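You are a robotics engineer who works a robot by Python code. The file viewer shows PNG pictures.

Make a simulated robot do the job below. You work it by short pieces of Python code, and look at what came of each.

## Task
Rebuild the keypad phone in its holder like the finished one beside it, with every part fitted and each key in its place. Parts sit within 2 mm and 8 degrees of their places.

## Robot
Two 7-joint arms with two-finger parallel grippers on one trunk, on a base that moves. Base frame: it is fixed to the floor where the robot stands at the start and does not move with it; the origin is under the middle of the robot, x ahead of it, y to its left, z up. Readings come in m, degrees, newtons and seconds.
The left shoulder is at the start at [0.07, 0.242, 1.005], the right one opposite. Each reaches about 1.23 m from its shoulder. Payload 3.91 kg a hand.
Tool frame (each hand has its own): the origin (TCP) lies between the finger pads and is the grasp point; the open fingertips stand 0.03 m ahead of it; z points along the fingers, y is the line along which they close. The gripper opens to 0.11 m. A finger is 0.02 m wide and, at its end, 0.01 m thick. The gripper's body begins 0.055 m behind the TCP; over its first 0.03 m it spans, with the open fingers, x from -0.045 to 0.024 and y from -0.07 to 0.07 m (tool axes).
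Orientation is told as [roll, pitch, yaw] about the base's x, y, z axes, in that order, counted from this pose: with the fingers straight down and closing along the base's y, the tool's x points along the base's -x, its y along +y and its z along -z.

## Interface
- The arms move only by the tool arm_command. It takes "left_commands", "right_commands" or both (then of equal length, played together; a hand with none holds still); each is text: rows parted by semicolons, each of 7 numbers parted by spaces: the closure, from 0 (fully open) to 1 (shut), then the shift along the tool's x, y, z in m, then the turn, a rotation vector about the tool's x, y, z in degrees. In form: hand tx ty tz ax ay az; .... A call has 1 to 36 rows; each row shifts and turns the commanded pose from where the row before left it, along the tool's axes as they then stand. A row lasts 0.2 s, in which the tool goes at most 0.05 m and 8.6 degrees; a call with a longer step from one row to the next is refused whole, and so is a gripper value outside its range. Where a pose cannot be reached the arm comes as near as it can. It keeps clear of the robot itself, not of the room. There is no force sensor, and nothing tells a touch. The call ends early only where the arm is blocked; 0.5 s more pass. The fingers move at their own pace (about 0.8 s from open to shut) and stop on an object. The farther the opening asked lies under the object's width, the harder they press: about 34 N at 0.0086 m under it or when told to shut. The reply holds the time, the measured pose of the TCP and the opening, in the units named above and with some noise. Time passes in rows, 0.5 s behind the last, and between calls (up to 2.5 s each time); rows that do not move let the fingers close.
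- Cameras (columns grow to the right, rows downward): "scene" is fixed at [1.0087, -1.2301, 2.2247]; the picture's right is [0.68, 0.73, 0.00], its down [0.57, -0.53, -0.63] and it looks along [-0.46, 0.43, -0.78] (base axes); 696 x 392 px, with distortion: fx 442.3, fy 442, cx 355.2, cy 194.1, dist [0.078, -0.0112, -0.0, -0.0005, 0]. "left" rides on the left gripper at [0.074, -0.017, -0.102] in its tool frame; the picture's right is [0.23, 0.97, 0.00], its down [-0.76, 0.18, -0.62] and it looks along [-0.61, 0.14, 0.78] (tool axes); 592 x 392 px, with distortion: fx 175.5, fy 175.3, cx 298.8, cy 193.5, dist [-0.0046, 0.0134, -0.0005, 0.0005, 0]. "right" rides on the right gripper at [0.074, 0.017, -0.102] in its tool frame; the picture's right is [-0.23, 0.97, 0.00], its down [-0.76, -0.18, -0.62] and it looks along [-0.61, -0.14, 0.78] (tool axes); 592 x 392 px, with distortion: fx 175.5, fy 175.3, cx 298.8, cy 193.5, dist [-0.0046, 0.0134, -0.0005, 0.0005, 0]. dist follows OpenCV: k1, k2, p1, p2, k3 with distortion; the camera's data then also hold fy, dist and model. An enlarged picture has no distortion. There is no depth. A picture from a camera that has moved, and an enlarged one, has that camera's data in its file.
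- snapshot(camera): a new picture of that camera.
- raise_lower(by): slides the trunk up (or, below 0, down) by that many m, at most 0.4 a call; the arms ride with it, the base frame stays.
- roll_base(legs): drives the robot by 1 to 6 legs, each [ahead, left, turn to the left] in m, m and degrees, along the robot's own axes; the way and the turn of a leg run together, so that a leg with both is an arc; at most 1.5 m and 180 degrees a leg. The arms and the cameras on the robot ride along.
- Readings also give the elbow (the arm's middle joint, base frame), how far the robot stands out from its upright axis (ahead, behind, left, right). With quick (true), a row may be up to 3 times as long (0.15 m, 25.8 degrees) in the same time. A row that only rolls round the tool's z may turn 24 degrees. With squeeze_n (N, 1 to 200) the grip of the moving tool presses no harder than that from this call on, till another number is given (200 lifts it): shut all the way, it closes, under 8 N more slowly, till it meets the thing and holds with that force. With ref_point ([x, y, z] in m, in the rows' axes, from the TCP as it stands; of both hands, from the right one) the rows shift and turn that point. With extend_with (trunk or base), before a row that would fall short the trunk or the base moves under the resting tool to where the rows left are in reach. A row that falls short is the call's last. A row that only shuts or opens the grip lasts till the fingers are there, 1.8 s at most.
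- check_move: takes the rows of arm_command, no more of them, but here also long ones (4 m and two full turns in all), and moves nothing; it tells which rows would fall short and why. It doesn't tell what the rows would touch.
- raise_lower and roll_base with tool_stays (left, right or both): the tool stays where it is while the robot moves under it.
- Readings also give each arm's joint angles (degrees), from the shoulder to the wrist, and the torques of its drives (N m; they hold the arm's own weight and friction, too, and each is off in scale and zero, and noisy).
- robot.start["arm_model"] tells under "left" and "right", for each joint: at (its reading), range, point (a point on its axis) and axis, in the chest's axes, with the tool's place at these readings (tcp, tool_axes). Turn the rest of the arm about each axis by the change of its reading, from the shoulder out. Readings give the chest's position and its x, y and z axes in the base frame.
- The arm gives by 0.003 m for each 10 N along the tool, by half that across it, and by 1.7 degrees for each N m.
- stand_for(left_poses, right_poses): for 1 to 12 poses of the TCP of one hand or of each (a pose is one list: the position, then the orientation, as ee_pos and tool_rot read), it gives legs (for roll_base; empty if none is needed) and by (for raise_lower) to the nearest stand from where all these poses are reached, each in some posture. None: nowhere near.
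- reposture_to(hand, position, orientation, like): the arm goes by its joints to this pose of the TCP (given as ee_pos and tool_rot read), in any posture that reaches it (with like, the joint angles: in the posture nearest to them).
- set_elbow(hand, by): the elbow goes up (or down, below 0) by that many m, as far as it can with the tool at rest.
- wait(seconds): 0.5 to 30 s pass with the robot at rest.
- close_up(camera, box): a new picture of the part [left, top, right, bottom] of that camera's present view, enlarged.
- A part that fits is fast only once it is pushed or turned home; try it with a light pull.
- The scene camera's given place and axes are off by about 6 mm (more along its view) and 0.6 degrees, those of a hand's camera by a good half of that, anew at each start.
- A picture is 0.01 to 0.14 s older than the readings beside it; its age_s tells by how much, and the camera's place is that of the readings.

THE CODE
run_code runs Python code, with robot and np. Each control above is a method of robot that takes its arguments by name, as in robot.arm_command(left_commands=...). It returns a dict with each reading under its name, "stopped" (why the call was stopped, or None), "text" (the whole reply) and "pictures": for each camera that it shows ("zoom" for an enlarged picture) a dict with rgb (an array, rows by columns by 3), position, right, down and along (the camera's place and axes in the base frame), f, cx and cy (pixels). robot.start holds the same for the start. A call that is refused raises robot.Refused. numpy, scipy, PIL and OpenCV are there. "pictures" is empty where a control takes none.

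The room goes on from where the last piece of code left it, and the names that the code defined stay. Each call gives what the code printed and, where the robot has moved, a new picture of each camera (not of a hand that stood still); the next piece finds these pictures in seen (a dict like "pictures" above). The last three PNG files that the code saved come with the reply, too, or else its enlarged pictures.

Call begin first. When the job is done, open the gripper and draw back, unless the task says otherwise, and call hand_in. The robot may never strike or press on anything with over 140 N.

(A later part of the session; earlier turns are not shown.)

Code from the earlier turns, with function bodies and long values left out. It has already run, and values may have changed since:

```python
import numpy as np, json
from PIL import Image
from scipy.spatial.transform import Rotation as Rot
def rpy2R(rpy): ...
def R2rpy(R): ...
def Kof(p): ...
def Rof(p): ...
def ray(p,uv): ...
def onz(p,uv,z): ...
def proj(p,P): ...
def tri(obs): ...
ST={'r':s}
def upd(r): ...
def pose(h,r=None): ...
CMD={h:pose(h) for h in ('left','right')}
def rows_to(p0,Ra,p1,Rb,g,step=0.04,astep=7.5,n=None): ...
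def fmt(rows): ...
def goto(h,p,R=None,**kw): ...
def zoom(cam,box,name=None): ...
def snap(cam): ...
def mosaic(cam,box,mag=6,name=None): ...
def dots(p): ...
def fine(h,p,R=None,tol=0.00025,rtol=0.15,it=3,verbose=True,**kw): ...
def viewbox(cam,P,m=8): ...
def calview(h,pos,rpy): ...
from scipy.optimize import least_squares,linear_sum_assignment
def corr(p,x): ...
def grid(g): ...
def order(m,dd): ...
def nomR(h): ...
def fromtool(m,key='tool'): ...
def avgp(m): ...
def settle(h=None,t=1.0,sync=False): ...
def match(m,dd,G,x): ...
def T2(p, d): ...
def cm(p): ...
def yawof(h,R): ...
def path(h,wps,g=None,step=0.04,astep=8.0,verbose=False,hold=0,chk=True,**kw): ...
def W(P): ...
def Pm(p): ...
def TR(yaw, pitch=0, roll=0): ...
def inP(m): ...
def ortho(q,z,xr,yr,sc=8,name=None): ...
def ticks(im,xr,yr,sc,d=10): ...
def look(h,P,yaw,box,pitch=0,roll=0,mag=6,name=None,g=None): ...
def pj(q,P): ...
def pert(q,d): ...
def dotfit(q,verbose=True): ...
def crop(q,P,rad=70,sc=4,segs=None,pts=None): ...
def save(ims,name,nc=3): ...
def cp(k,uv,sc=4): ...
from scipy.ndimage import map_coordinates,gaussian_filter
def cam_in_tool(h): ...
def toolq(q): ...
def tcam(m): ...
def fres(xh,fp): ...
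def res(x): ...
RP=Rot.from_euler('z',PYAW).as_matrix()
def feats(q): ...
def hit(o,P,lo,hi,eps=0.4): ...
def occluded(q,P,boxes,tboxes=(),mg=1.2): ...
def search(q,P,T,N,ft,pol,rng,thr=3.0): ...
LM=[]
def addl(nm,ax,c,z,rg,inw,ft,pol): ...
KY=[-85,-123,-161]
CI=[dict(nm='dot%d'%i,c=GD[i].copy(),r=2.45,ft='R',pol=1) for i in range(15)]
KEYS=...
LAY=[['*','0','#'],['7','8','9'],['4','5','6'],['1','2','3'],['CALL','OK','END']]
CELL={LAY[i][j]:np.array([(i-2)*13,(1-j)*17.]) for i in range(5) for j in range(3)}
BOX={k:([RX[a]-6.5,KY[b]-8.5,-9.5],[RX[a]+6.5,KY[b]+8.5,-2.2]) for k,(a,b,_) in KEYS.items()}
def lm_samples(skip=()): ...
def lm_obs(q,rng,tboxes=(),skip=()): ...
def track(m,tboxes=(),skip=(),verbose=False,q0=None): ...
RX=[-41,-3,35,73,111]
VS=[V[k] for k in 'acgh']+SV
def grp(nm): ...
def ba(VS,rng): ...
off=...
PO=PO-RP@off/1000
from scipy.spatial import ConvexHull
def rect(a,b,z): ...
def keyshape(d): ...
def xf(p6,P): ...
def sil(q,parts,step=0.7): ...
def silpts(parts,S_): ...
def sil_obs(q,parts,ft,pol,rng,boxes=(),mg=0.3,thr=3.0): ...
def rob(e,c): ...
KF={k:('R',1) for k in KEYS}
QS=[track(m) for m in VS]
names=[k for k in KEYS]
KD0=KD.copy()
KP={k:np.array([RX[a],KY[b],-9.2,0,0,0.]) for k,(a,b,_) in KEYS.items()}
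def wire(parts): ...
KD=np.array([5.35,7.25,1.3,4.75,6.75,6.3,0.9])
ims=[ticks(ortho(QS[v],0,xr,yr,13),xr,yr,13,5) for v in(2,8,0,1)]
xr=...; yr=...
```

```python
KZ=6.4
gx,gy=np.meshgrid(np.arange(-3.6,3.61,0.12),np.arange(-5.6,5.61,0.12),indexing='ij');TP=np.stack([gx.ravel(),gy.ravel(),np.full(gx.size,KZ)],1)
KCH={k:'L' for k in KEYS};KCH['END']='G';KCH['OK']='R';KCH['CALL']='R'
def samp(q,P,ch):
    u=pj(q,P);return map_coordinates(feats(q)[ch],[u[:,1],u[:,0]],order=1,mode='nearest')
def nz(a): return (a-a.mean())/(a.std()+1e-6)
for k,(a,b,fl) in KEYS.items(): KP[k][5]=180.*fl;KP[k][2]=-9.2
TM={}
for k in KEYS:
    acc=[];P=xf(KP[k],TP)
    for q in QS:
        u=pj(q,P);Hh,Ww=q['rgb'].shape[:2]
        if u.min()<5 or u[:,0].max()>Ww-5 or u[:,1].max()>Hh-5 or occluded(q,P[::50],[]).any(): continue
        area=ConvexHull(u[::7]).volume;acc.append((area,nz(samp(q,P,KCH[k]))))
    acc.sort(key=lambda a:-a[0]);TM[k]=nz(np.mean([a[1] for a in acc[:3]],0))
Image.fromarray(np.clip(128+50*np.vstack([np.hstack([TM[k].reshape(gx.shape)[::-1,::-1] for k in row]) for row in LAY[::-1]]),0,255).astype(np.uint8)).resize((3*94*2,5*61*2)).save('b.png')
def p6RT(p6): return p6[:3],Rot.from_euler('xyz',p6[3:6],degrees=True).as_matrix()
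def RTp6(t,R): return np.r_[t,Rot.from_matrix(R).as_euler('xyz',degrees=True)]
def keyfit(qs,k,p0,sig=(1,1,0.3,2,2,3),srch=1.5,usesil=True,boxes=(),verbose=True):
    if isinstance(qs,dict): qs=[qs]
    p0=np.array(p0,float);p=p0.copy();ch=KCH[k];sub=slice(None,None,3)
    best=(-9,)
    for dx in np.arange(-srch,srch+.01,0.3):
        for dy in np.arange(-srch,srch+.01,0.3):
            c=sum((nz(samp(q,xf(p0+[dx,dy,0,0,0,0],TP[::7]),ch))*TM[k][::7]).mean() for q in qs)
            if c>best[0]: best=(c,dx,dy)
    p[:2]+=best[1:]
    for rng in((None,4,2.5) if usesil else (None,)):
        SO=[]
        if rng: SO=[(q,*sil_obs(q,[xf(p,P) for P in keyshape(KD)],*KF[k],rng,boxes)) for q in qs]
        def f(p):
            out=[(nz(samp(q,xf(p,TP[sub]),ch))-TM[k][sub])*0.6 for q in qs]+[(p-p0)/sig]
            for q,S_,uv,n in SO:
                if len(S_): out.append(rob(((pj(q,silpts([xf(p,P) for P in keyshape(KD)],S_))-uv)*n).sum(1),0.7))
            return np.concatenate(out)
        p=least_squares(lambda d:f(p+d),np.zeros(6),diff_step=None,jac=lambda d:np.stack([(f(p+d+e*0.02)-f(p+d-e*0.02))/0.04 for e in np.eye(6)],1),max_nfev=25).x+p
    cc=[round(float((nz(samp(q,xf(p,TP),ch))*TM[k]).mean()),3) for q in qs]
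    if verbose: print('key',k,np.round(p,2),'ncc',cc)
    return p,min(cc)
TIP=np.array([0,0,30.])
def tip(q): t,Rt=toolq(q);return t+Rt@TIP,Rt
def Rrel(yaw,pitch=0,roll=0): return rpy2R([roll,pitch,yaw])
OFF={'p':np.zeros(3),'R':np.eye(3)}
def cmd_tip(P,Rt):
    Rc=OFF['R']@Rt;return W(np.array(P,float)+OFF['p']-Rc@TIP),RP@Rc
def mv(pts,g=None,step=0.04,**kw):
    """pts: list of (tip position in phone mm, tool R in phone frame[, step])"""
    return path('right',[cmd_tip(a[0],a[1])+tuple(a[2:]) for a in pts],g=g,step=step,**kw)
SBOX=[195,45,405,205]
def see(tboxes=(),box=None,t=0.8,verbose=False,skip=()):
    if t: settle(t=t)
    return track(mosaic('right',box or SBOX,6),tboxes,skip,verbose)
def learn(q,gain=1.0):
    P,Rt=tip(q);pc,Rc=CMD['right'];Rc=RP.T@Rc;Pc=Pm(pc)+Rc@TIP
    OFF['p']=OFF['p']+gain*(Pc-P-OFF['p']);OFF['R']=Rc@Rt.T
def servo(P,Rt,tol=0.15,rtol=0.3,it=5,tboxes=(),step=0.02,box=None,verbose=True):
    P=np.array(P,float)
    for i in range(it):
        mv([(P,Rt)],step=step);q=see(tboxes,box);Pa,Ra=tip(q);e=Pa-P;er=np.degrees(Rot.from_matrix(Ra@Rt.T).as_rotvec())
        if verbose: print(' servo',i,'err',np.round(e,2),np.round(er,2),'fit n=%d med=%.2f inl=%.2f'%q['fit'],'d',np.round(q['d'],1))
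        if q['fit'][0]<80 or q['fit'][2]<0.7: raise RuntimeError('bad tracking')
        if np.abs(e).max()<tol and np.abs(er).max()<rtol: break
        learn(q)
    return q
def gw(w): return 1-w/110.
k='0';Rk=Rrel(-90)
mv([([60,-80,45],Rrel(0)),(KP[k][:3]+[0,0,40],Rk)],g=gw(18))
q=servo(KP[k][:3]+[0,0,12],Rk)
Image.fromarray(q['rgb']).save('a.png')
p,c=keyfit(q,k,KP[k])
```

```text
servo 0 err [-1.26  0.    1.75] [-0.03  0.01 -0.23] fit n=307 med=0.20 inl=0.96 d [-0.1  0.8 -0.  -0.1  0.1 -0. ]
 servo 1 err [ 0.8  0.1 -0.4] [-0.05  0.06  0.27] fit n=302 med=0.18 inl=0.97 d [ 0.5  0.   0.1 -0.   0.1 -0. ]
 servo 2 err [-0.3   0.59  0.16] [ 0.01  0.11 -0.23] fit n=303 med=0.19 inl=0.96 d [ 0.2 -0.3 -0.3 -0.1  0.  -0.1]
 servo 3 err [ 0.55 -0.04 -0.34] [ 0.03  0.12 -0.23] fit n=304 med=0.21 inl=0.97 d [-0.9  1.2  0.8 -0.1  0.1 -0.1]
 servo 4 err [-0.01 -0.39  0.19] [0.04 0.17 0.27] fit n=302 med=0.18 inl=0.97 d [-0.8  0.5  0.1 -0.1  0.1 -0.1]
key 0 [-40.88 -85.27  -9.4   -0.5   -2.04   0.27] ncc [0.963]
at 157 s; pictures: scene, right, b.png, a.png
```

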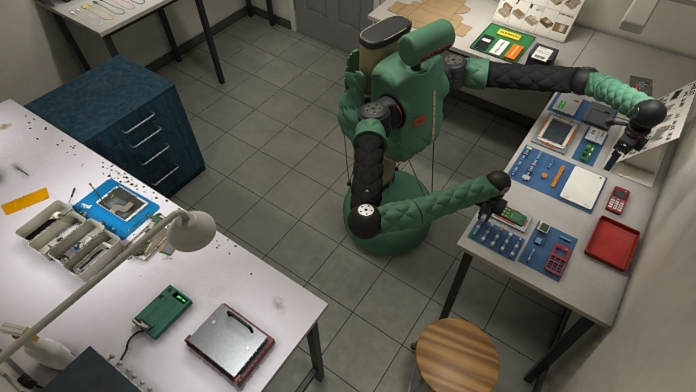

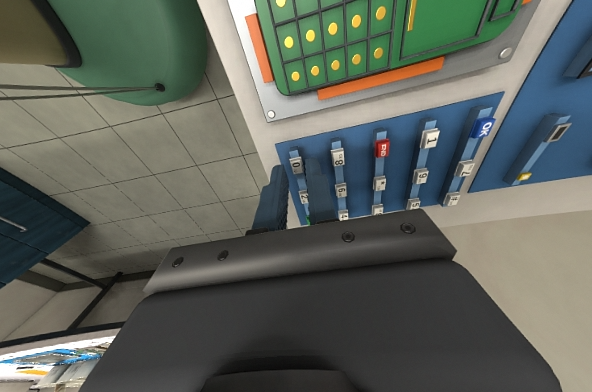

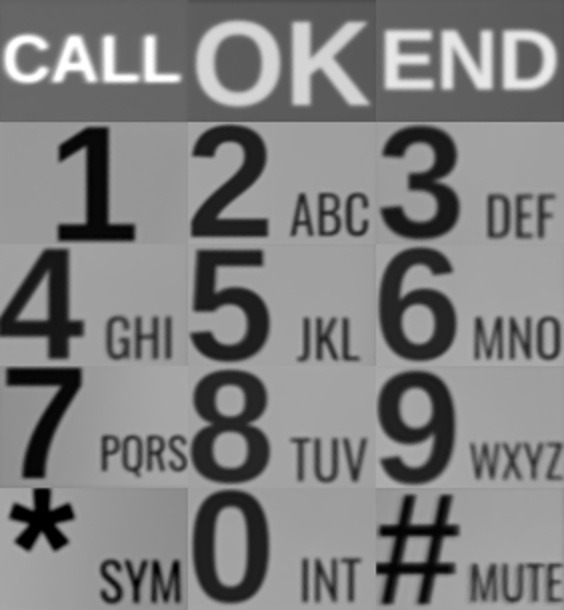

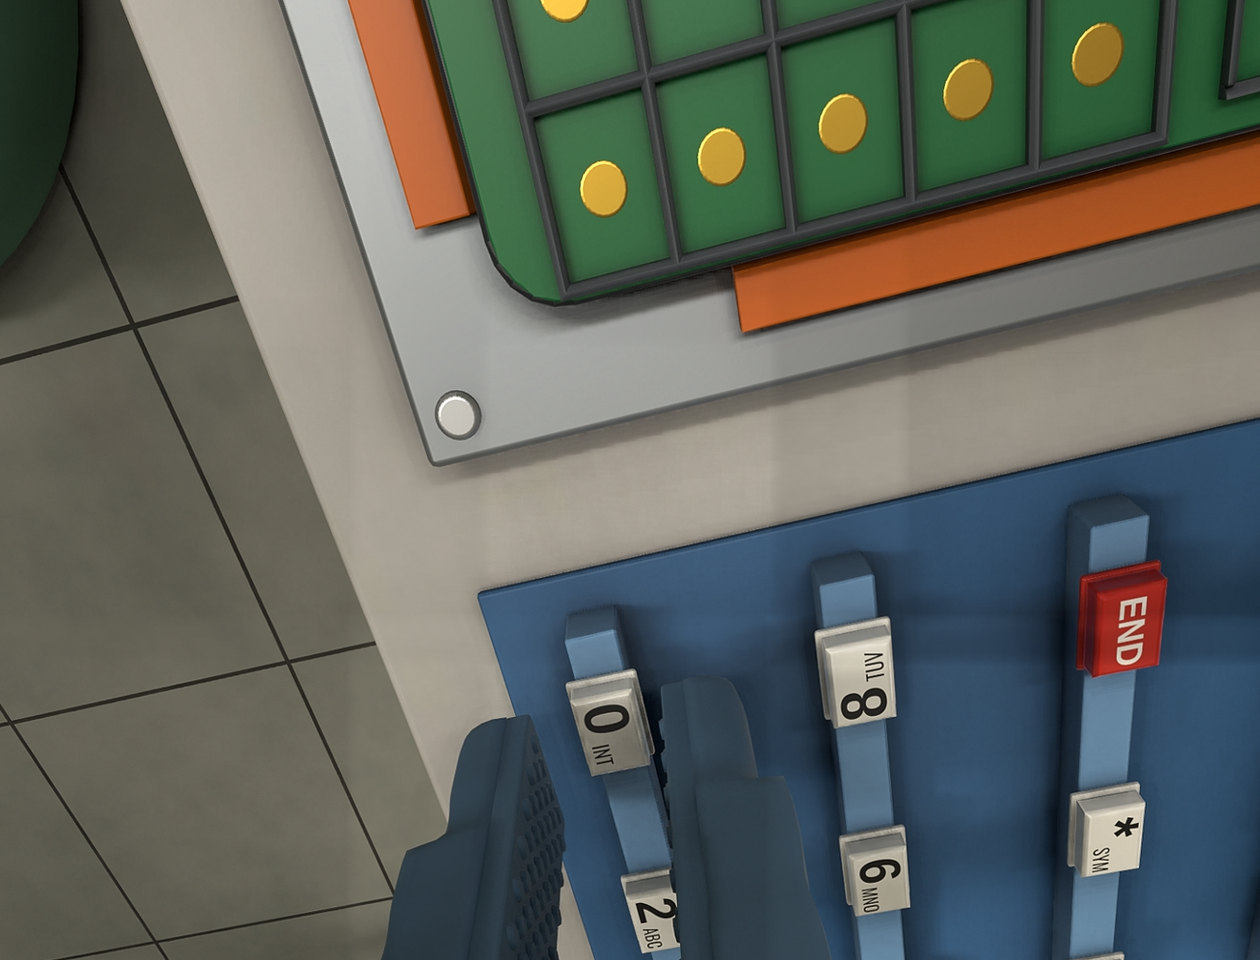

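```python
P0=KP['0'][:3]+[0,0,14]
def rep(tag,t):
    q=see(t=t,box=[235,45,405,170]);Pa,Ra=tip(q);print(tag,np.round(Pa-P0,2),np.round(np.degrees(Rot.from_matrix(Ra@Rk.T).as_rotvec()),2),np.round(q['d'],1),ST['r']['clock'])
mv([(P0,Rk)])
for t in(0,0.5,0.5,1,3): rep('rest',t)
for d in([0.3,0,0],[0.6,0,0],[0.9,0,0],[0.6,0,0],[0.3,0,0],[0,0,0],[0,0.3,0],[0,0.6,0],[0,0.3,0],[0,0,0],[0,0,-0.5],[0,0,-1],[0,0,-1.5],[0,0,-1]):
    mv([(P0+d,Rk)]);rep(str(d),0.8)
```

```text
rest [ 0.24 -0.11 -0.06] [-0.13 -0.46  0.28] [-0.2  0.4  0.4 -0.2  0.1 -0.1] 158.0
rest [ 0.42  0.14 -0.5 ] [-0.12 -0.45  0.27] [-0.2  0.4  0.3 -0.2  0.1 -0.1] 158.5
rest [ 0.45  0.14 -0.5 ] [-0.12 -0.45  0.28] [-0.2  0.4  0.3 -0.2  0.1 -0.1] 159.0
rest [ 0.45  0.13 -0.5 ] [-0.12 -0.45  0.27] [-0.2  0.4  0.3 -0.2  0.1 -0.1] 160.0
rest [ 0.44  0.13 -0.5 ] [-0.12 -0.45  0.27] [-0.2  0.4  0.3 -0.2  0.1 -0.1] 163.0
[0.3, 0, 0] [ 0.44  0.13 -0.5 ] [-0.12 -0.45  0.28] [-0.2  0.4  0.3 -0.2  0.1 -0.1] 164.0
[0.6, 0, 0] [ 0.45  0.14 -0.5 ] [-0.12 -0.45  0.28] [-0.2  0.4  0.3 -0.2  0.1 -0.1] 165.1
[0.9, 0, 0] [ 1.28 -0.48  0.02] [-0.11 -0.47  0.28] [-0.1  0.5 -0.1 -0.2  0.1 -0.1] 166.4
[0.6, 0, 0] [ 1.28 -0.47  0.02] [-0.11 -0.47  0.28] [-0.1  0.5 -0.1 -0.2  0.1 -0.1] 167.5
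[0.3, 0, 0] [ 0.73 -0.84 -0.5 ] [-0.12 -0.46  0.27] [-0.3  0.8  0.7 -0.2  0.2 -0.1] 168.7
[0, 0, 0] [ 0.74 -0.83 -0.49] [-0.12 -0.46  0.28] [-0.3  0.8  0.7 -0.2  0.2 -0.1] 169.8
[0, 0.3, 0] [ 0.74 -0.83 -0.48] [-0.11 -0.47  0.27] [-0.3  0.8  0.7 -0.2  0.2 -0.1] 170.9
[0, 0.6, 0] [ 0.74 -0.83 -0.48] [-0.12 -0.47  0.28] [-0.3  0.8  0.7 -0.2  0.2 -0.1] 172.0
[0, 0.3, 0] [ 0.74 -0.83 -0.48] [-0.12 -0.46  0.27] [-0.3  0.8  0.7 -0.2  0.2 -0.1] 173.1
[0, 0, 0] [ 0.74 -0.82 -0.48] [-0.11 -0.47  0.28] [-0.3  0.8  0.7 -0.2  0.2 -0.1] 174.2
[0, 0, -0.5] [ 0.74 -0.83 -0.49] [-0.11 -0.46  0.27] [-0.3  0.8  0.7 -0.2  0.2 -0.1] 175.3
[0, 0, -1] [ 1.03 -0.6  -0.96] [-0.11 -0.46  0.28] [-0.1  0.6  0.  -0.2  0.1 -0. ] 176.6
[0, 0, -1.5] [ 1.04 -0.53 -1.62] [-0.12 -0.45  0.27] [-0.1  0.6  0.4 -0.2  0.1 -0. ] 178.0
[0, 0, -1] [ 1.04 -0.54 -1.61] [-0.12 -0.45  0.27] [-0.1  0.6  0.4 -0.2  0.1 -0. ] 179.1
at 179 s; pictures: scene, 662_zoom.png, 663_zoom.png, 664_zoom.png
```

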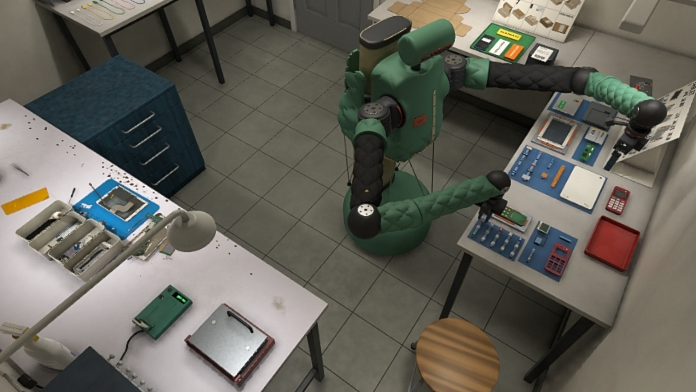

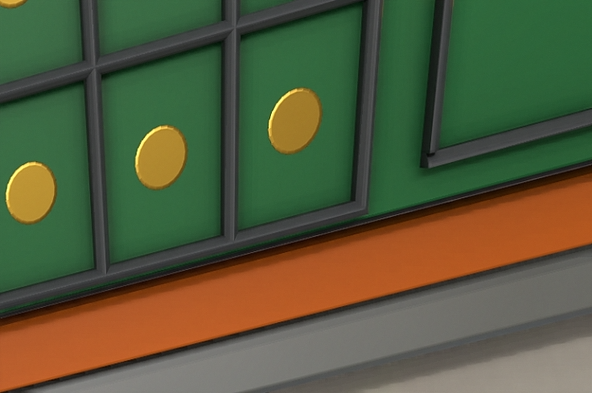

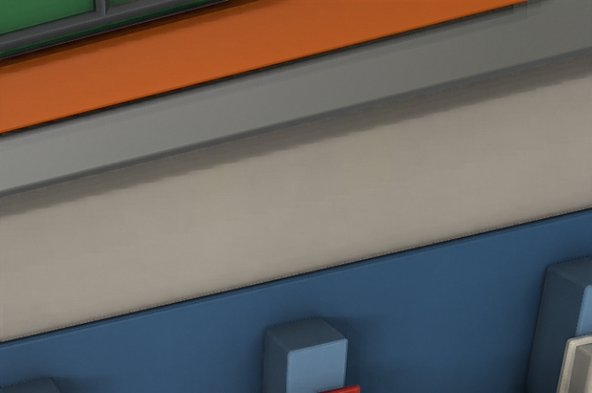

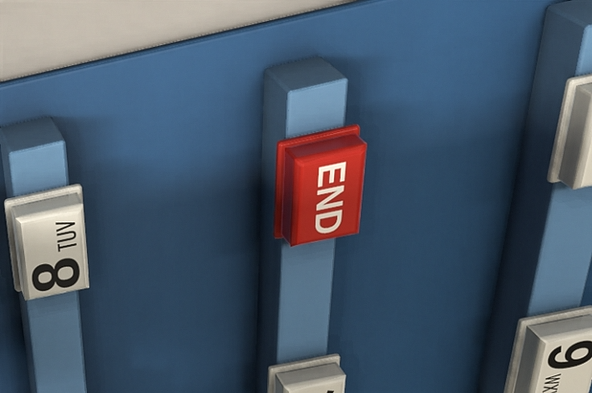

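```python
for d in([0,0,0],[0,0,0],[0,0,0],[0.3,0,0],[0.6,0,0],[0.6,0.3,0],[0.6,0.6,0],[0.6,0.6,0.3],[0,0,0]):
    mv([(P0+d+[0,0,5],Rk),(P0+d,Rk,0.002)]);rep(str(d),0.8)
print()
for d in([0,0,0],[0,0,0],[0.3,0,0],[0.6,0,0],[0.6,0.3,0],[0.6,0.6,0],[0.6,0.6,0.3],[0,0,0]):
    mv([(P0+d+[0,0,5],Rk)]);settle(t=0.5);mv([(P0+d,Rk,0.001)]);rep(str(d),0.8)
```

```text
[0, 0, 0] [1.12 0.45 0.19] [-0.12 -0.45  0.28] [ 0.1  1.1  0.6 -0.2  0.1 -0.1] 181.0
[0, 0, 0] [ 0.84 -0.33 -0.77] [-0.12 -0.45  0.27] [-0.3  0.3  0.2 -0.2  0.1 -0. ] 182.9
[0, 0, 0] [ 0.95 -0.17 -0.28] [-0.12 -0.42  0.27] [-0.9  0.5 -0.2 -0.2  0.2 -0. ] 184.8
[0.3, 0, 0] [ 0.73 -0.93  0.2 ] [-0.12 -0.45  0.27] [-0.   0.2  0.1 -0.2  0.1 -0.1] 186.7
[0.6, 0, 0] [ 0.56 -0.12 -1.08] [-0.12 -0.46  0.28] [ 0.1  0.8  0.3 -0.2  0.1 -0.1] 188.5
[0.6, 0.3, 0] [ 0.72  0.05 -1.17] [-0.12 -0.46  0.28] [ 0.1  0.8  0.3 -0.2  0.1 -0.1] 190.4
[0.6, 0.6, 0] [ 1.73  0.76 -0.72] [-0.14 -0.48  0.28] [ 0.5 -0.2 -0.3 -0.2  0.1 -0. ] 192.3
[0.6, 0.6, 0.3] [ 0.96  0.41 -1.42] [-0.1  -0.47  0.28] [ 0.1  1.4 -0.  -0.1  0.1 -0. ] 194.2
[0, 0, 0] [ 0.13 -0.57 -1.28] [-0.12 -0.47  0.28] [ 0.1  0.7 -0.3 -0.1  0.1 -0.1] 196.2

[0, 0, 0] [ 0.16  0.11 -1.06] [-0.1  -0.49  0.28] [ 0.7  0.8 -0.1 -0.2  0.1 -0.1] 199.7
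[0, 0, 0] [ 1.15 -0.26 -0.85] [-0.14 -0.44  0.27] [ 0.1  0.1  0.2 -0.2  0.1 -0.1] 202.8
[0.3, 0, 0] [ 1.46  0.15 -0.82] [-0.13 -0.44  0.28] [ 0.3  0.4  0.2 -0.2  0.  -0.1] 206.2
[0.6, 0, 0] [ 0.73 -0.25 -0.27] [-0.12 -0.47  0.28] [-0.   0.3  0.1 -0.2  0.1 -0.1] 209.6
[0.6, 0.3, 0] [ 1.06  0.25 -0.14] [-0.1  -0.48  0.28] [ 0.3  1.3  0.7 -0.2  0.1 -0.1] 212.6
[0.6, 0.6, 0] [0.8  0.5  0.55] [-0.09 -0.47  0.28] [ 0.1  1.3 -0.5 -0.2  0.1 -0.1] 215.9
[0.6, 0.6, 0.3] [1.51 0.48 1.2 ] [-0.12 -0.46  0.27] [ 0.3  0.8  0.3 -0.2  0.1 -0.1] 219.1
[0, 0, 0] [-0.57  0.19  0.7 ] [-0.12 -0.41  0.26] [-0.6  0.6 -0.1 -0.2  0.1 -0. ] 222.7
at 223 s; pictures: scene, 866_zoom.png, 867_zoom.png, 868_zoom.png
```

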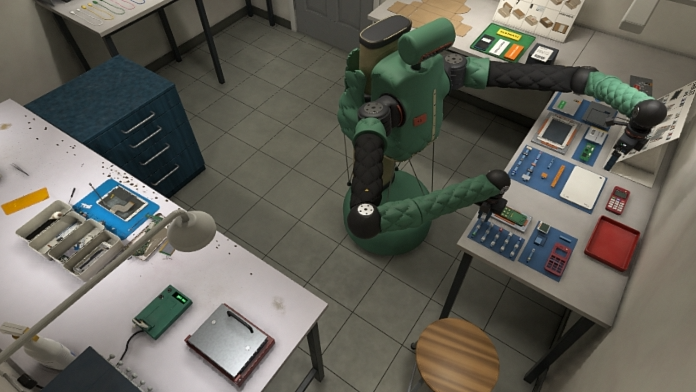

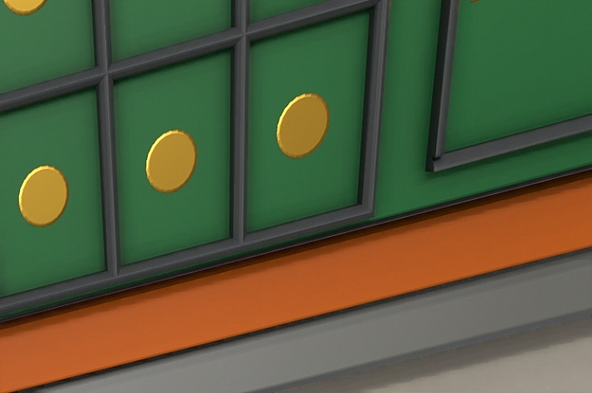

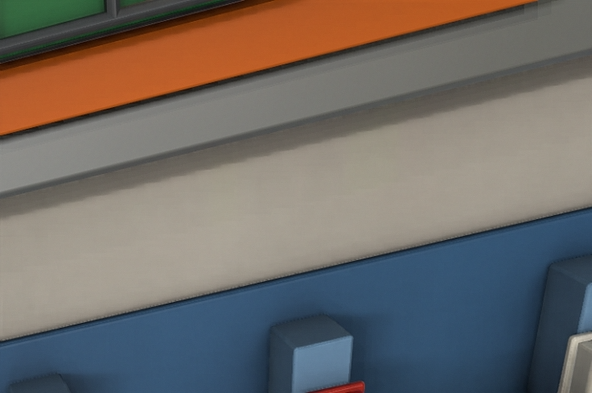

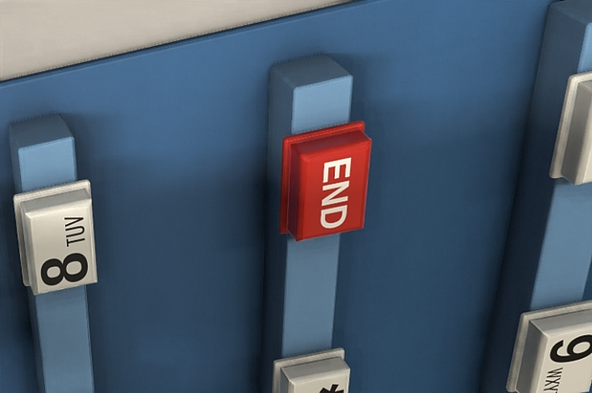

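```python
rng_=np.random.default_rng(1);LOG=[]
def meas():
    q=see(t=0.6,box=[245,60,405,165]);Pa,Ra=tip(q);pm,Rm=pose('right')
    return Pa-P0,Pm(pm)+RP.T@Rm@TIP-P0
d=np.zeros(3);last=meas()[0]
for i in range(28):
    v=rng_.normal(size=3);v-=0.4*d;v*= [0.5,0.8,1.1,1.6][i%4]/np.linalg.norm(v);d=d+v
    t0=ST['r']['clock'];mv([(P0+d,Rk)]);dt=ST['r']['clock']-t0;a,b=meas();LOG.append((d.copy(),a,b))
    print('step %.1f'%np.linalg.norm(v),np.round(v,2),'moved',np.round(a-last,2),'err',np.round(a-d,2),'read-cmd',np.round(b-d,2),'dt %.1f'%dt);last=a
Image.fromarray(np.zeros((8,8,3),np.uint8)).save('n.png')
```

```text
step 0.5 [0.18 0.43 0.17] moved [0.28 0.23 0.52] err [-0.47  0.    1.09] read-cmd [-0.67  0.13  0.68] dt 0.4
step 0.8 [-0.69  0.37  0.19] moved [-0.   -0.01 -0.  ] err [ 0.21 -0.37  0.89] read-cmd [ 0.02 -0.23  0.49] dt 0.3
step 1.1 [-0.77  0.6   0.51] moved [-1.13  0.49 -0.48] err [-0.14 -0.48 -0.09] read-cmd [0.55 0.13 0.38] dt 0.4
step 1.6 [ 1.31 -0.86  0.33] moved [ 0.81 -0.62  0.46] err [-0.64 -0.24  0.04] read-cmd [-1.33 -0.81 -0.64] dt 0.5
step 0.5 [-0.29 -0.15 -0.38] moved [0.56 0.44 0.05] err [0.22 0.34 0.47] read-cmd [0.79 0.56 0.54] dt 0.7
step 0.8 [ 0.6  -0.1  -0.52] moved [ 0.81 -0.61 -0.52] err [ 0.43 -0.17  0.47] read-cmd [ 0.49 -1.37  1.06] dt 0.4
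step 1.1 [-1.01 -0.41 -0.12] moved [-0.55 -0.36 -0.49] err [ 0.89 -0.12  0.1 ] read-cmd [ 2.07 -0.27 -0.92] dt 0.5
step 1.6 [-0.    1.31  0.92] moved [-0.45  1.62  0.77] err [ 0.45  0.19 -0.05] read-cmd [-0.29  0.82 -0.44] dt 0.6
step 0.5 [-0.35 -0.34 -0.09] moved [-0.01 -0.02 -0.04] err [0.79 0.52 0.  ] read-cmd [ 0.06  1.17 -0.35] dt 0.3
step 0.8 [-0.03 -0.45 -0.66] moved [ 0.01 -0.    0.  ] err [0.82 0.97 0.67] read-cmd [0.09 1.62 0.31] dt 0.3
step 1.1 [ 0.97 -0.48 -0.2 ] moved [ 1.39 -1.46 -0.52] err [ 1.25 -0.01  0.34] read-cmd [0.82 0.77 0.21] dt 0.5
step 1.6 [1.47 0.48 0.43] moved [1.52 0.99 0.03] err [ 1.3   0.5  -0.06] read-cmd [ 1.57  1.23 -0.52] dt 0.7
step 0.5 [-0.25 -0.43 -0.01] moved [ 0.   -1.18  0.49] err [ 1.56 -0.25  0.44] read-cmd [ 1.78  0.13 -0.7 ] dt 0.4
step 0.8 [-0.17 -0.63 -0.47] moved [-0.56 -0.34 -0.5 ] err [1.17 0.03 0.41] read-cmd [ 1.3   0.38 -0.74] dt 0.4
step 1.1 [-0.6  -0.91 -0.18] moved [-1.18 -0.69 -1.01] err [ 0.59  0.25 -0.42] read-cmd [-0.04 -0.01 -0.06] dt 0.7
step 1.6 [-0.08  1.3  -0.92] moved [ 0.23  0.94 -1.01] err [ 0.9  -0.12 -0.51] read-cmd [-0.45  0.14 -1.23] dt 0.6
step 0.5 [0.18 0.38 0.27] moved [0.26 0.2  0.49] err [ 0.98 -0.3  -0.3 ] read-cmd [-0.32  0.01 -1.01] dt 0.4
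step 0.8 [-0.65  0.45 -0.13] moved [-0.95  0.83  0.04] err [ 0.68  0.09 -0.12] read-cmd [ 0.94  0.86 -0.27] dt 0.7
step 1.1 [ 0.52 -0.7   0.68] moved [ 0.83 -0.61  0.5 ] err [ 0.99  0.18 -0.3 ] read-cmd [ 2.17  0.22 -0.95] dt 0.4
step 1.6 [-0.19 -1.56 -0.31] moved [-0.02 -1.84 -0.28] err [ 1.16 -0.1  -0.27] read-cmd [ 2.21  0.69 -0.74] dt 0.6
step 0.5 [ 0.    0.39 -0.32] moved [-0.26  1.09  0.57] err [0.9  0.61 0.62] read-cmd [0.45 1.12 0.97] dt 0.6
step 0.8 [-0.67  0.42 -0.08] moved [-0.55 -0.36 -0.49] err [ 1.02 -0.18  0.2 ] read-cmd [0.52 0.32 0.55] dt 0.4
step 1.1 [ 0.28  0.7  -0.8 ] moved [-0.3   1.07 -0.51] err [0.44 0.2  0.5 ] read-cmd [0.18 1.37 0.46] dt 0.4
step 1.6 [0.41 1.48 0.44] moved [ 0.55  1.63 -0.45] err [ 0.58  0.35 -0.39] read-cmd [ 0.75  0.81 -0.28] dt 0.4
step 0.5 [-0.37  0.1   0.32] moved [ 0.   -0.01 -0.02] err [ 0.95  0.23 -0.73] read-cmd [ 1.21  0.68 -0.6 ] dt 0.3
step 0.8 [ 0.45 -0.42 -0.51] moved [0.   0.01 0.  ] err [ 0.5   0.66 -0.22] read-cmd [ 0.76  1.1  -0.09] dt 0.3
step 1.1 [-0.14 -0.57  0.93] moved [-0.04 -0.72  0.75] err [ 0.6   0.52 -0.4 ] read-cmd [ 1.53  0.4  -0.42] dt 0.6
step 1.6 [ 0.12 -1.4  -0.77] moved [ 0.   -1.77 -0.73] err [ 0.47  0.14 -0.36] read-cmd [ 2.03  0.3  -0.55] dt 0.6
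at 254 s; pictures: scene, n.png
```

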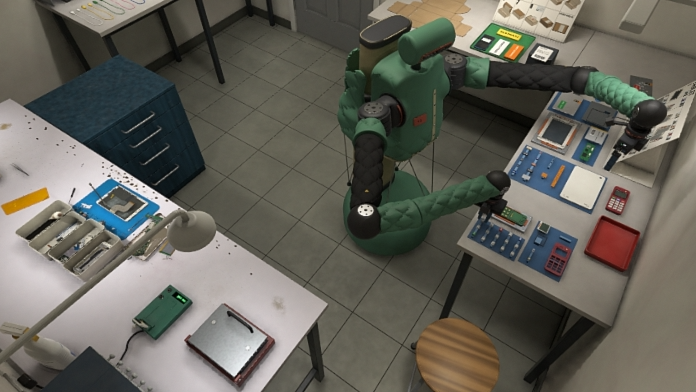

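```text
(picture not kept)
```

```python
def learn(q,gain=1.0,rot=True):
    P,Rt=tip(q);pc,Rc=CMD['right'];Rc=RP.T@Rc;Pc=Pm(pc)+Rc@TIP
    OFF['p']=OFF['p']+gain*(Pc-P-OFF['p'])
    if rot: OFF['R']=Rot.from_rotvec(gain*Rot.from_matrix(Rc@Rt.T@OFF['R'].T).as_rotvec()).as_matrix()@OFF['R']
def servo(P,Rt,tol=(0.3,0.3,0.3),rtol=0.7,it=12,tboxes=(),step=0.02,box=None,verbose=False,held=None,zlearn=True):
    """held: point in the tool frame (mm) that is to come to P; default the fingertip centre"""
    P=np.array(P,float);h=TIP if held is None else np.array(held,float)
    for i in range(it):
        mv([(P+Rt@(TIP-h),Rt)],step=step);q=see(tboxes,box,t=0.7);t_,Ra=toolq(q);e=t_+Ra@h-P;er=np.degrees(Rot.from_matrix(Ra@Rt.T).as_rotvec())
        ok=(np.abs(e)<tol).all() and np.abs(er).max()<rtol
        if verbose or ok or i==it-1: print(' servo',i,'err',np.round(e,2),np.round(er,2),'fit n=%d med=%.2f inl=%.2f'%q['fit'],'d',np.round(q['d'][:3],1))
        if q['fit'][0]<60 or q['fit'][2]<0.7: raise RuntimeError('bad tracking %s'%(q['fit'],))
        if ok: break
        if np.abs(er).max()>=rtol:
            z0=OFF['p'][2];learn(q,0.8,True)
            if not zlearn: OFF['p'][2]=z0
        else:
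            g_=0.8*e
            if not zlearn: g_[2]=0
            OFF['p']=OFF['p']-g_
    q['ok']=ok
    return q
def grip(g,sq=None,hold=1):
    kw={} if sq is None else {'squeeze_n':sq}
    r=path('right',[],g=g,hold=hold,**kw);return r['right_width']
k='0'
q=servo(KP[k][:3]+[0,0,3.0],Rk,verbose=True)
ims=[crop(q,KP[k][:3]+[0,0,4],110,2)]
print('w',grip(1.0,5));q=see(t=1.0);print(ST['r']['right_width'],tip(q)[0])
p,c=keyfit(q,k,KP[k]);ims.append(crop(q,KP[k][:3]+[0,0,4],110,2))
def intool(q,p6):
    t,Rt=toolq(q);a,Ra=p6RT(p6);return Rt.T@(a-t),Rt.T@Ra
def fromT(q,T):
    t,Rt=toolq(q);return RTp6(t+Rt@T[0],Rt@T[1])
KT=intool(q,p);print(KT[0])
mv([(KP[k][:3]+[0,0,8],Rk,0.003),(KP[k][:3]+[0,0,25],Rk,0.01)])
q=see();p,c=keyfit(q,k,fromT(q,KT));print(intool(q,p)[0],ST['r']['right_width'])
ims.append(crop(q,p[:3]+[0,0,4],110,2,wire([xf(p,P) for P in keyshape(KD)])));save(ims,'a.png')
```

```text
servo 0 err [-0.38 -0.18  0.46] [-0.08 -0.45  0.26] fit n=279 med=0.23 inl=0.94 d [-0.8  0.7  0.7]
 servo 1 err [-0.1   0.08 -0.03] [-0.08 -0.45  0.27] fit n=280 med=0.22 inl=0.94 d [-0.8  0.8  0.7]
w 0.0091
0.0091 [-41.1933 -84.8394  -5.6548]
key 0 [-41.55 -85.41  -9.39  -0.04   0.86  -0.17] ncc [0.897]
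[-0.5722 -0.3731 33.7372]
key 0 [-40.89 -86.    11.25   0.14   0.69   0.03] ncc [0.904]
[-0.6039 -0.3498 33.8214] 0.0091
at 261 s; pictures: scene, right, a.png
```

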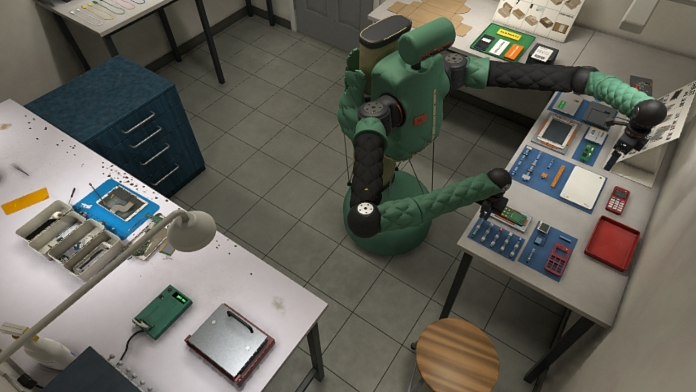

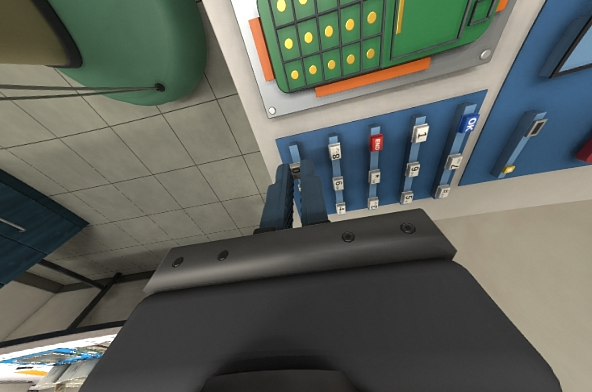

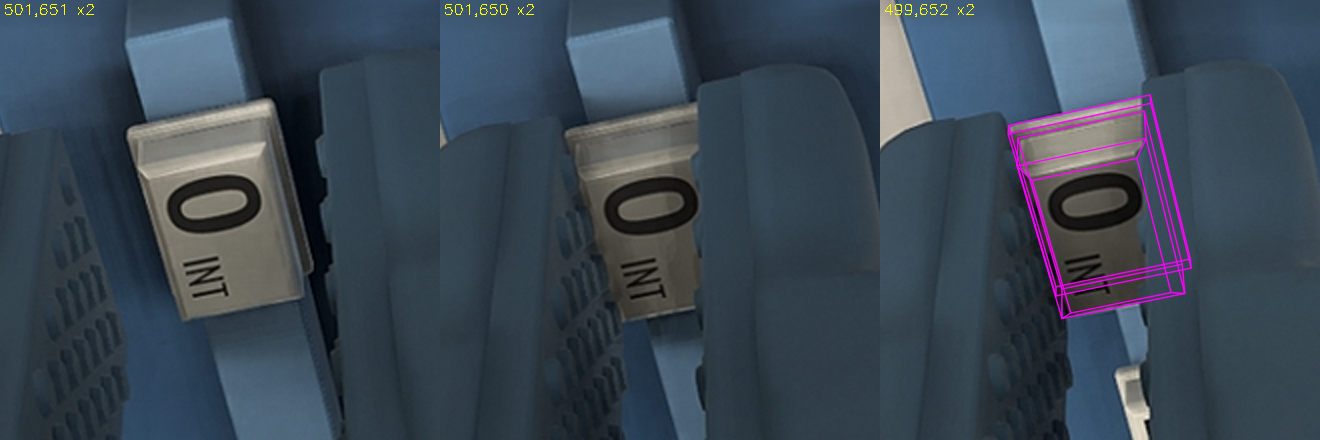

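```python
def keyfit(qs,k,p0,sig=(1,1,0.3,2,2,3),srch=1.5,usesil=True,boxes=(),verbose=True):
    if isinstance(qs,dict): qs=[qs]
    p0=np.array(p0,float);p=p0.copy();ch=KCH[k]
    def vis(q,p,st):
        I=np.arange(0,len(TP),st);return I[~occluded(q,xf(p,TP[I]),[],mg=0.3)]
    def cc_(q,p,I): return (nz(hp(samp(q,xf(p,TP[I]),ch),I))*nz(hp(TM[k][I],I))).mean()
    def hp(a,I):
        A=np.c_[np.ones(len(I)),TP[I,:2]];return a-A@np.linalg.lstsq(A,a,rcond=None)[0]
    best=(-9,);Is=[vis(q,p,7) for q in qs]
    for dx in np.arange(-srch,srch+.01,0.3):
        for dy in np.arange(-srch,srch+.01,0.3):
            c=sum(cc_(q,p0+[dx,dy,0,0,0,0],I) for q,I in zip(qs,Is) if len(I)>50)
            if c>best[0]: best=(c,dx,dy)
    p[:2]+=best[1:]
    for rng in((None,4,2.5) if usesil else (None,None)):
        SO=[];Is=[vis(q,p,3) for q in qs]
        if rng: SO=[(q,*sil_obs(q,[xf(p,P) for P in keyshape(KD)],*KF[k],rng,boxes)) for q in qs]
        def f(p):
            out=[(nz(hp(samp(q,xf(p,TP[I]),ch),I))-nz(hp(TM[k][I],I)))*0.6 for q,I in zip(qs,Is) if len(I)>100]+[(p-p0)/sig]
            for q,S_,uv,n in SO:
                if len(S_): out.append(0.5*rob(((pj(q,silpts([xf(p,P) for P in keyshape(KD)],S_))-uv)*n).sum(1),0.7))
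            return np.concatenate(out)
        p=least_squares(lambda d:f(p+d),np.zeros(6),jac=lambda d:np.stack([(f(p+d+e*0.02)-f(p+d-e*0.02))/0.04 for e in np.eye(6)],1),max_nfev=20).x+p
    cc=[round(float(cc_(q,p,I)),3) for q,I in zip(qs,Is) if len(I)>100]
    if verbose: print(' key',k,np.round(p,2),'ncc',cc)
    return p,min(cc)
KT=(np.array([-0.45,-0.3,33.55]),KT[1])
p,c=keyfit(q,k,fromT(q,KT),sig=(1,1,0.02,1,1,3));KT=intool(q,p);print(KT[0])
KB=[([-8.5,-6.5,26],[8.5,6.5,35])]
del BOX[k]
C=np.r_[CELL[k],0]
mv([(C+[0,0,25],Rk)])
q=servo(C+[0,0,8],Rk,tol=(0.6,0.6,0.8),held=KT[0],tboxes=KB)
q=servo(C+[0,0,3.0],Rk,tol=(0.3,0.3,0.5),held=KT[0],tboxes=KB,step=0.003)
p,c=keyfit(q,k,fromT(q,KT),sig=(1,1,0.02,1,1,3))
ims=[crop(q,C+[0,0,4],130,2,wire([xf(p,P) for P in keyshape(KD)]))]
q=servo(C+[0,0,0.4],Rk,tol=(0.5,0.5,0.45),held=KT[0],tboxes=KB,step=0.001,it=4,verbose=True)
p,c=keyfit(q,k,fromT(q,KT),sig=(1,1,0.02,1,1,3))
ims.append(crop(q,C+[0,0,4],130,2));save(ims,'a.png',2);Image.fromarray(q['rgb']).save('b.png')
```

```text
key 0 [-40.89 -85.83  11.52   0.06   0.71   0.09] ncc [0.977]
[-0.4343 -0.3415 33.5494]
 servo 1 err [-0.3   0.23  0.25] [-0.17 -0.42  0.29] fit n=340 med=0.39 inl=0.88 d [0.3 1.1 0.2]
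 servo 5 err [-0.01 -0.18  0.29] [-0.22 -0.39  0.28] fit n=337 med=0.41 inl=0.88 d [0.4 0.8 0.4]
 key 0 [-26.    -0.18   3.29  -0.22   0.59   0.15] ncc [0.975]
 servo 0 err [ 0.4  -0.19  0.25] [-0.26 -0.37  0.27] fit n=334 med=0.39 inl=0.86 d [-0.7  0.6 -0.1]
 key 0 [-25.6   -0.19   0.65  -0.24   0.66   0.14] ncc [0.975]
at 274 s; pictures: scene, right, a.png, b.png
```

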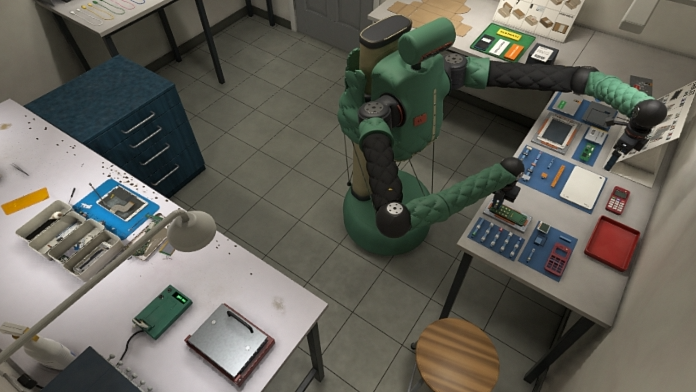

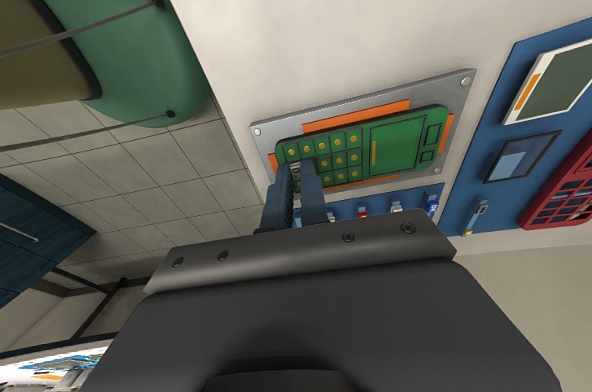

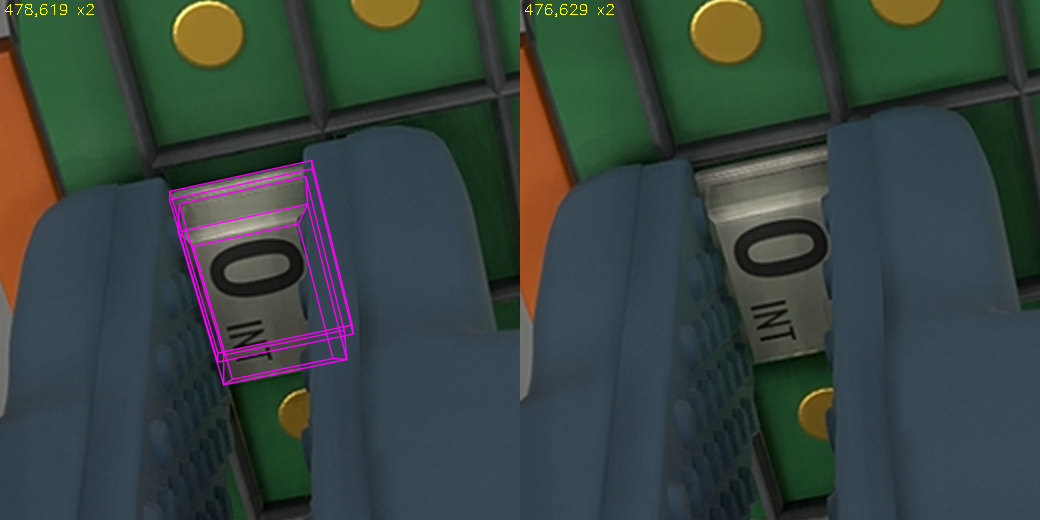

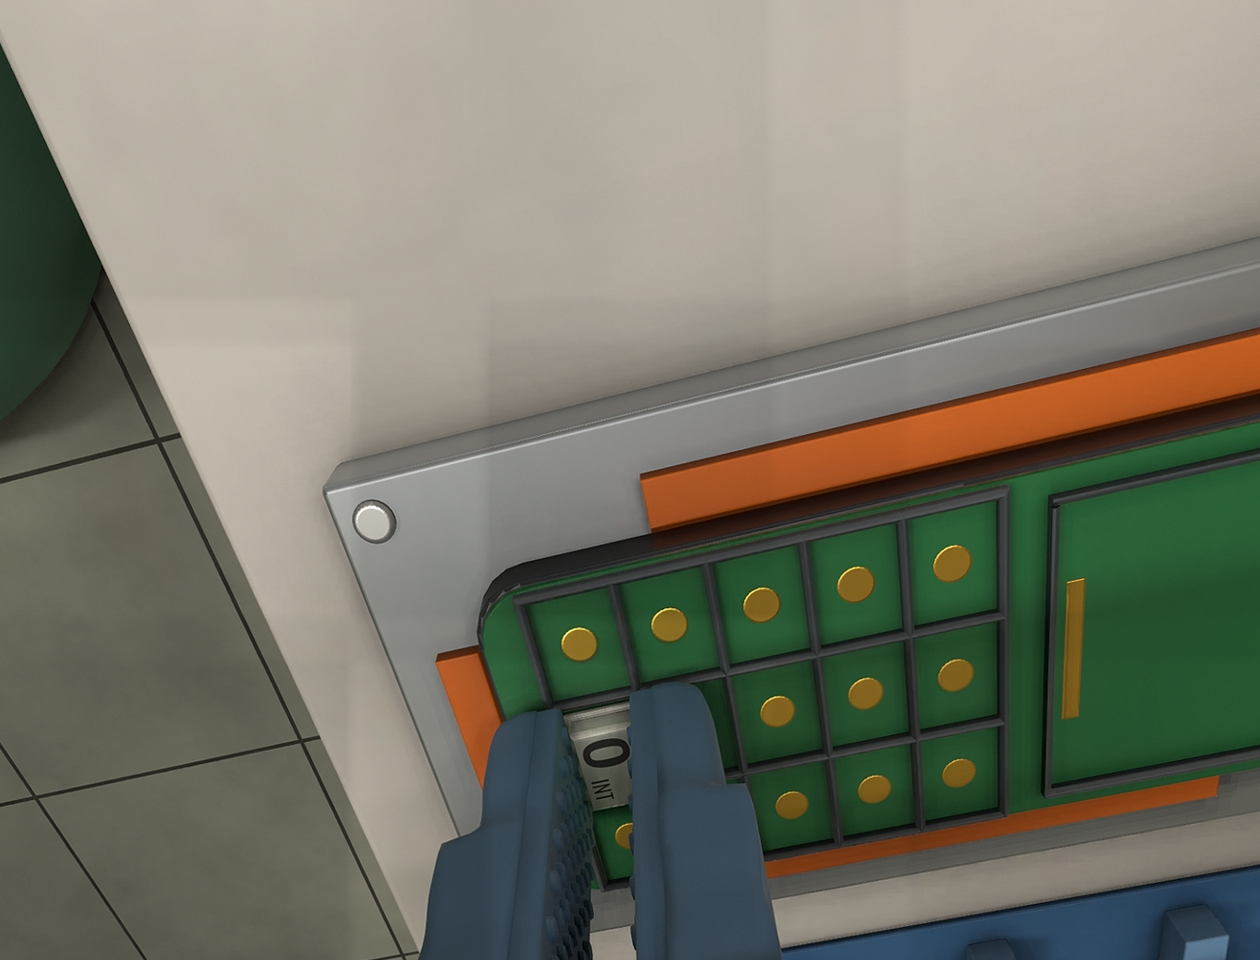

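```python
HBOX=[215,105,450,215]
print(grip(gw(15)));q=see(box=HBOX,verbose=True);print(tip(q)[0])
p,c=keyfit(q,k,np.r_[C,0,0,0],sig=(1,1,0.5,3,3,3))
mv([(C+[0,0,10],Rk,0.003),(C+[0,0,25],Rk,0.01)]);q2=see(box=HBOX,verbose=True)
mv([(C+[0,25,25],Rk,0.02)]);q3=see(box=HBOX,verbose=True)
p,c=keyfit([q,q2,q3],k,np.r_[C,0,0,0],sig=(1,1,0.5,3,3,3))
save([crop(a,C+[0,0,4],110,2) for a in(q,q2,q3)],'a.png')
e={}
for id_,P,uv,n,N in q2['O']:
    nm=LM[id_[1]]['nm'] if id_[0]=='l' else CI[id_[1]]['nm'];e[nm]=(len(P),round(float(np.median(((pj(q2,P)-uv)*n).sum(1))),2))
print(e)
```

```text
0.0148
track n=368 med=0.37 inl=0.85 [-0.53  0.66 -0.19 -0.33  0.06 -0.15]
[-25.672    0.3948   3.8607]
 key 0 [-25.94  -0.03  -0.    -0.41  -0.55  -0.03] ncc [0.991]
track n=441 med=0.36 inl=0.84 [ 0.12  0.57 -0.52 -0.23  0.   -0.08]
track n=293 med=0.24 inl=0.81 [ 0.58  0.63  0.01 -0.04 -0.1  -0.07]
 key 0 [-25.94  -0.     0.01  -0.1   -0.53   0.03] ncc [0.989, 0.992, 0.988]
{'mat+x': (12, 1.12), 'mat+y': (65, 0.58), 'rail0-1': (4, 0.71), 'rail0+1': (4, -0.59), 'rail0e': (3, -0.62), 'rail2-1': (3, 0.82), 'rail2+1': (3, -0.28), 'rail2e': (3, -0.86), 'rail3-1': (3, 0.05), 'rail3+1': (3, 0.01), 'rail3e': (3, -1.06), 'rail4-1': (3, -0.61), 'rail4+1': (3, 0.29), 'rail4e': (3, -1.35), 'or_y-1': (32, 0.23), 'or_b-1': (2, -0.56), 'or_d-1': (2, 1.37), 'gs_x-1': (11, 0.5), 'or_y+1': (21, 0.21), 'or_a+1': (3, 0.03), 'or_c+1': (3, 0.46), 'or_d+1': (2, -1.1), 'gs_x+1': (11, 1.16), 'or_bot': (9, 0.02), 'or_top': (16, -0.1), 'dot0': (16, 0.18), 'dot1': (3, 1.36), 'dot2': (12, 0.35), 'dot3': (16, 0.14), 'dot4': (7, 0.09), 'dot6': (16, 0.23), 'dot7': (16, 0.35), 'dot9': (16, 0.23), 'dot10': (16, 0.38), 'dot11': (16, 0.42), 'dot12': (16, 0.34), 'dot13': (16, 0.53), 'dot14': (16, 0.44), 'screw': (16, 1.88)}
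at 279 s; pictures: scene, right, a.png
```

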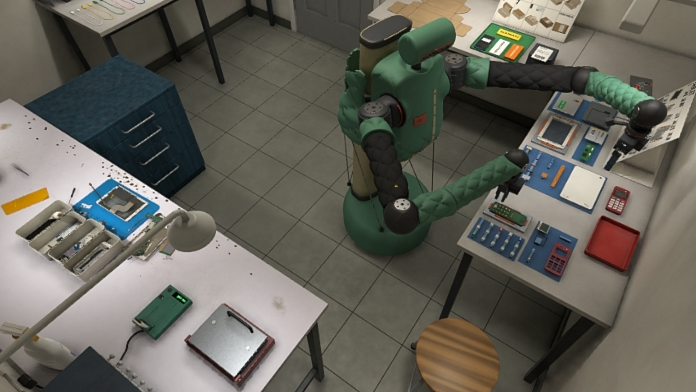

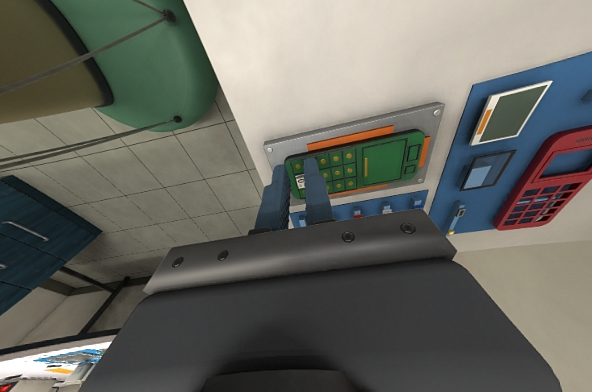

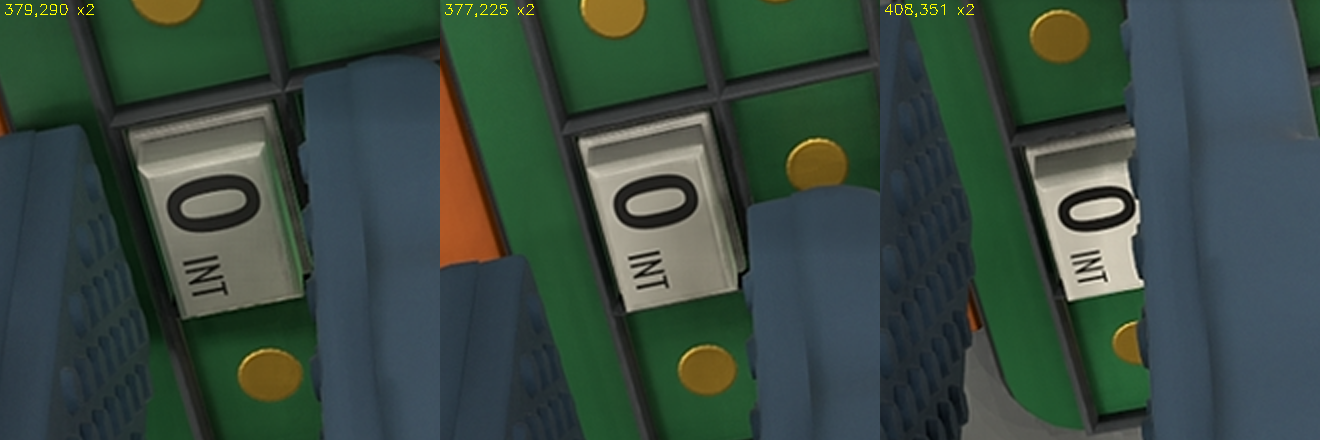

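```python
def placed(k): 
    C=CELL[k];BOX['p'+k]=([C[0]-6.2,C[1]-8.2,-0.5],[C[0]+6.2,C[1]+8.2,6.8])
placed('0');DONE=['0']
SV2=[]
for P,yaw,box in [([60,10,70],-90,[200,40,470,215]),([150,-40,75],-90,[170,20,440,215]),([240,-40,75],-90,[150,20,420,215]),([170,-50,90],0,[170,0,420,215]),([240,-50,80],0,[170,0,420,215]),([170,-50,90],-180,[170,0,420,215]),([60,0,75],-180,[170,0,420,215]),([170,-70,85],-270,[160,20,430,215]),([240,-70,75],-270,[190,20,460,215])]:
    m=look('right',P,yaw,box,g=0.0);SV2.append(m)
    try: track(m,verbose=True)
    except Exception as ex: print('no',ex)
q=track(SV2[3]);xr=(120,300);yr=(-160,70)
Image.fromarray(ticks(ortho(q,-19.7,xr,yr,5),xr,yr,5)).save('a.png')
q=inP(SV2[4]);Image.fromarray(ticks(ortho(q,-9.2,xr,yr,5),xr,yr,5)).save('b.png')
q=inP(SV2[2]);Image.fromarray(ticks(ortho(q,-9.2,xr,yr,5),xr,yr,5)).save('c.png')
```

```text
track n=529 med=0.25 inl=0.95 [-0.39  0.36  0.01 -0.13  0.04 -0.12]
track n=386 med=0.26 inl=0.97 [-0.85  0.64  0.1  -0.08  0.03 -0.12]
track n=127 med=0.15 inl=0.91 [-0.73  0.38  0.52 -0.05  0.06 -0.01]
track n=241 med=0.22 inl=0.93 [-1.03 -0.42 -0.28 -0.06 -0.04 -0.08]
track n=44 med=0.04 inl=1.00 [-0.07 -0.18  0.29 -0.05  0.   -0.07]
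track n=201 med=0.18 inl=0.93 [-0.15  0.53  0.22  0.12 -0.05  0.03]
track n=589 med=0.14 inl=0.96 [-0.02  0.22  0.1   0.14  0.01 -0.04]
track n=298 med=0.20 inl=0.83 [-0.55 -0.35  0.42  0.04 -0.03 -0.08]
track n=137 med=0.09 inl=0.98 [-0.13  0.3  -0.21  0.07 -0.   -0.04]
at 306 s; pictures: scene, right, a.png, b.png, c.png
```

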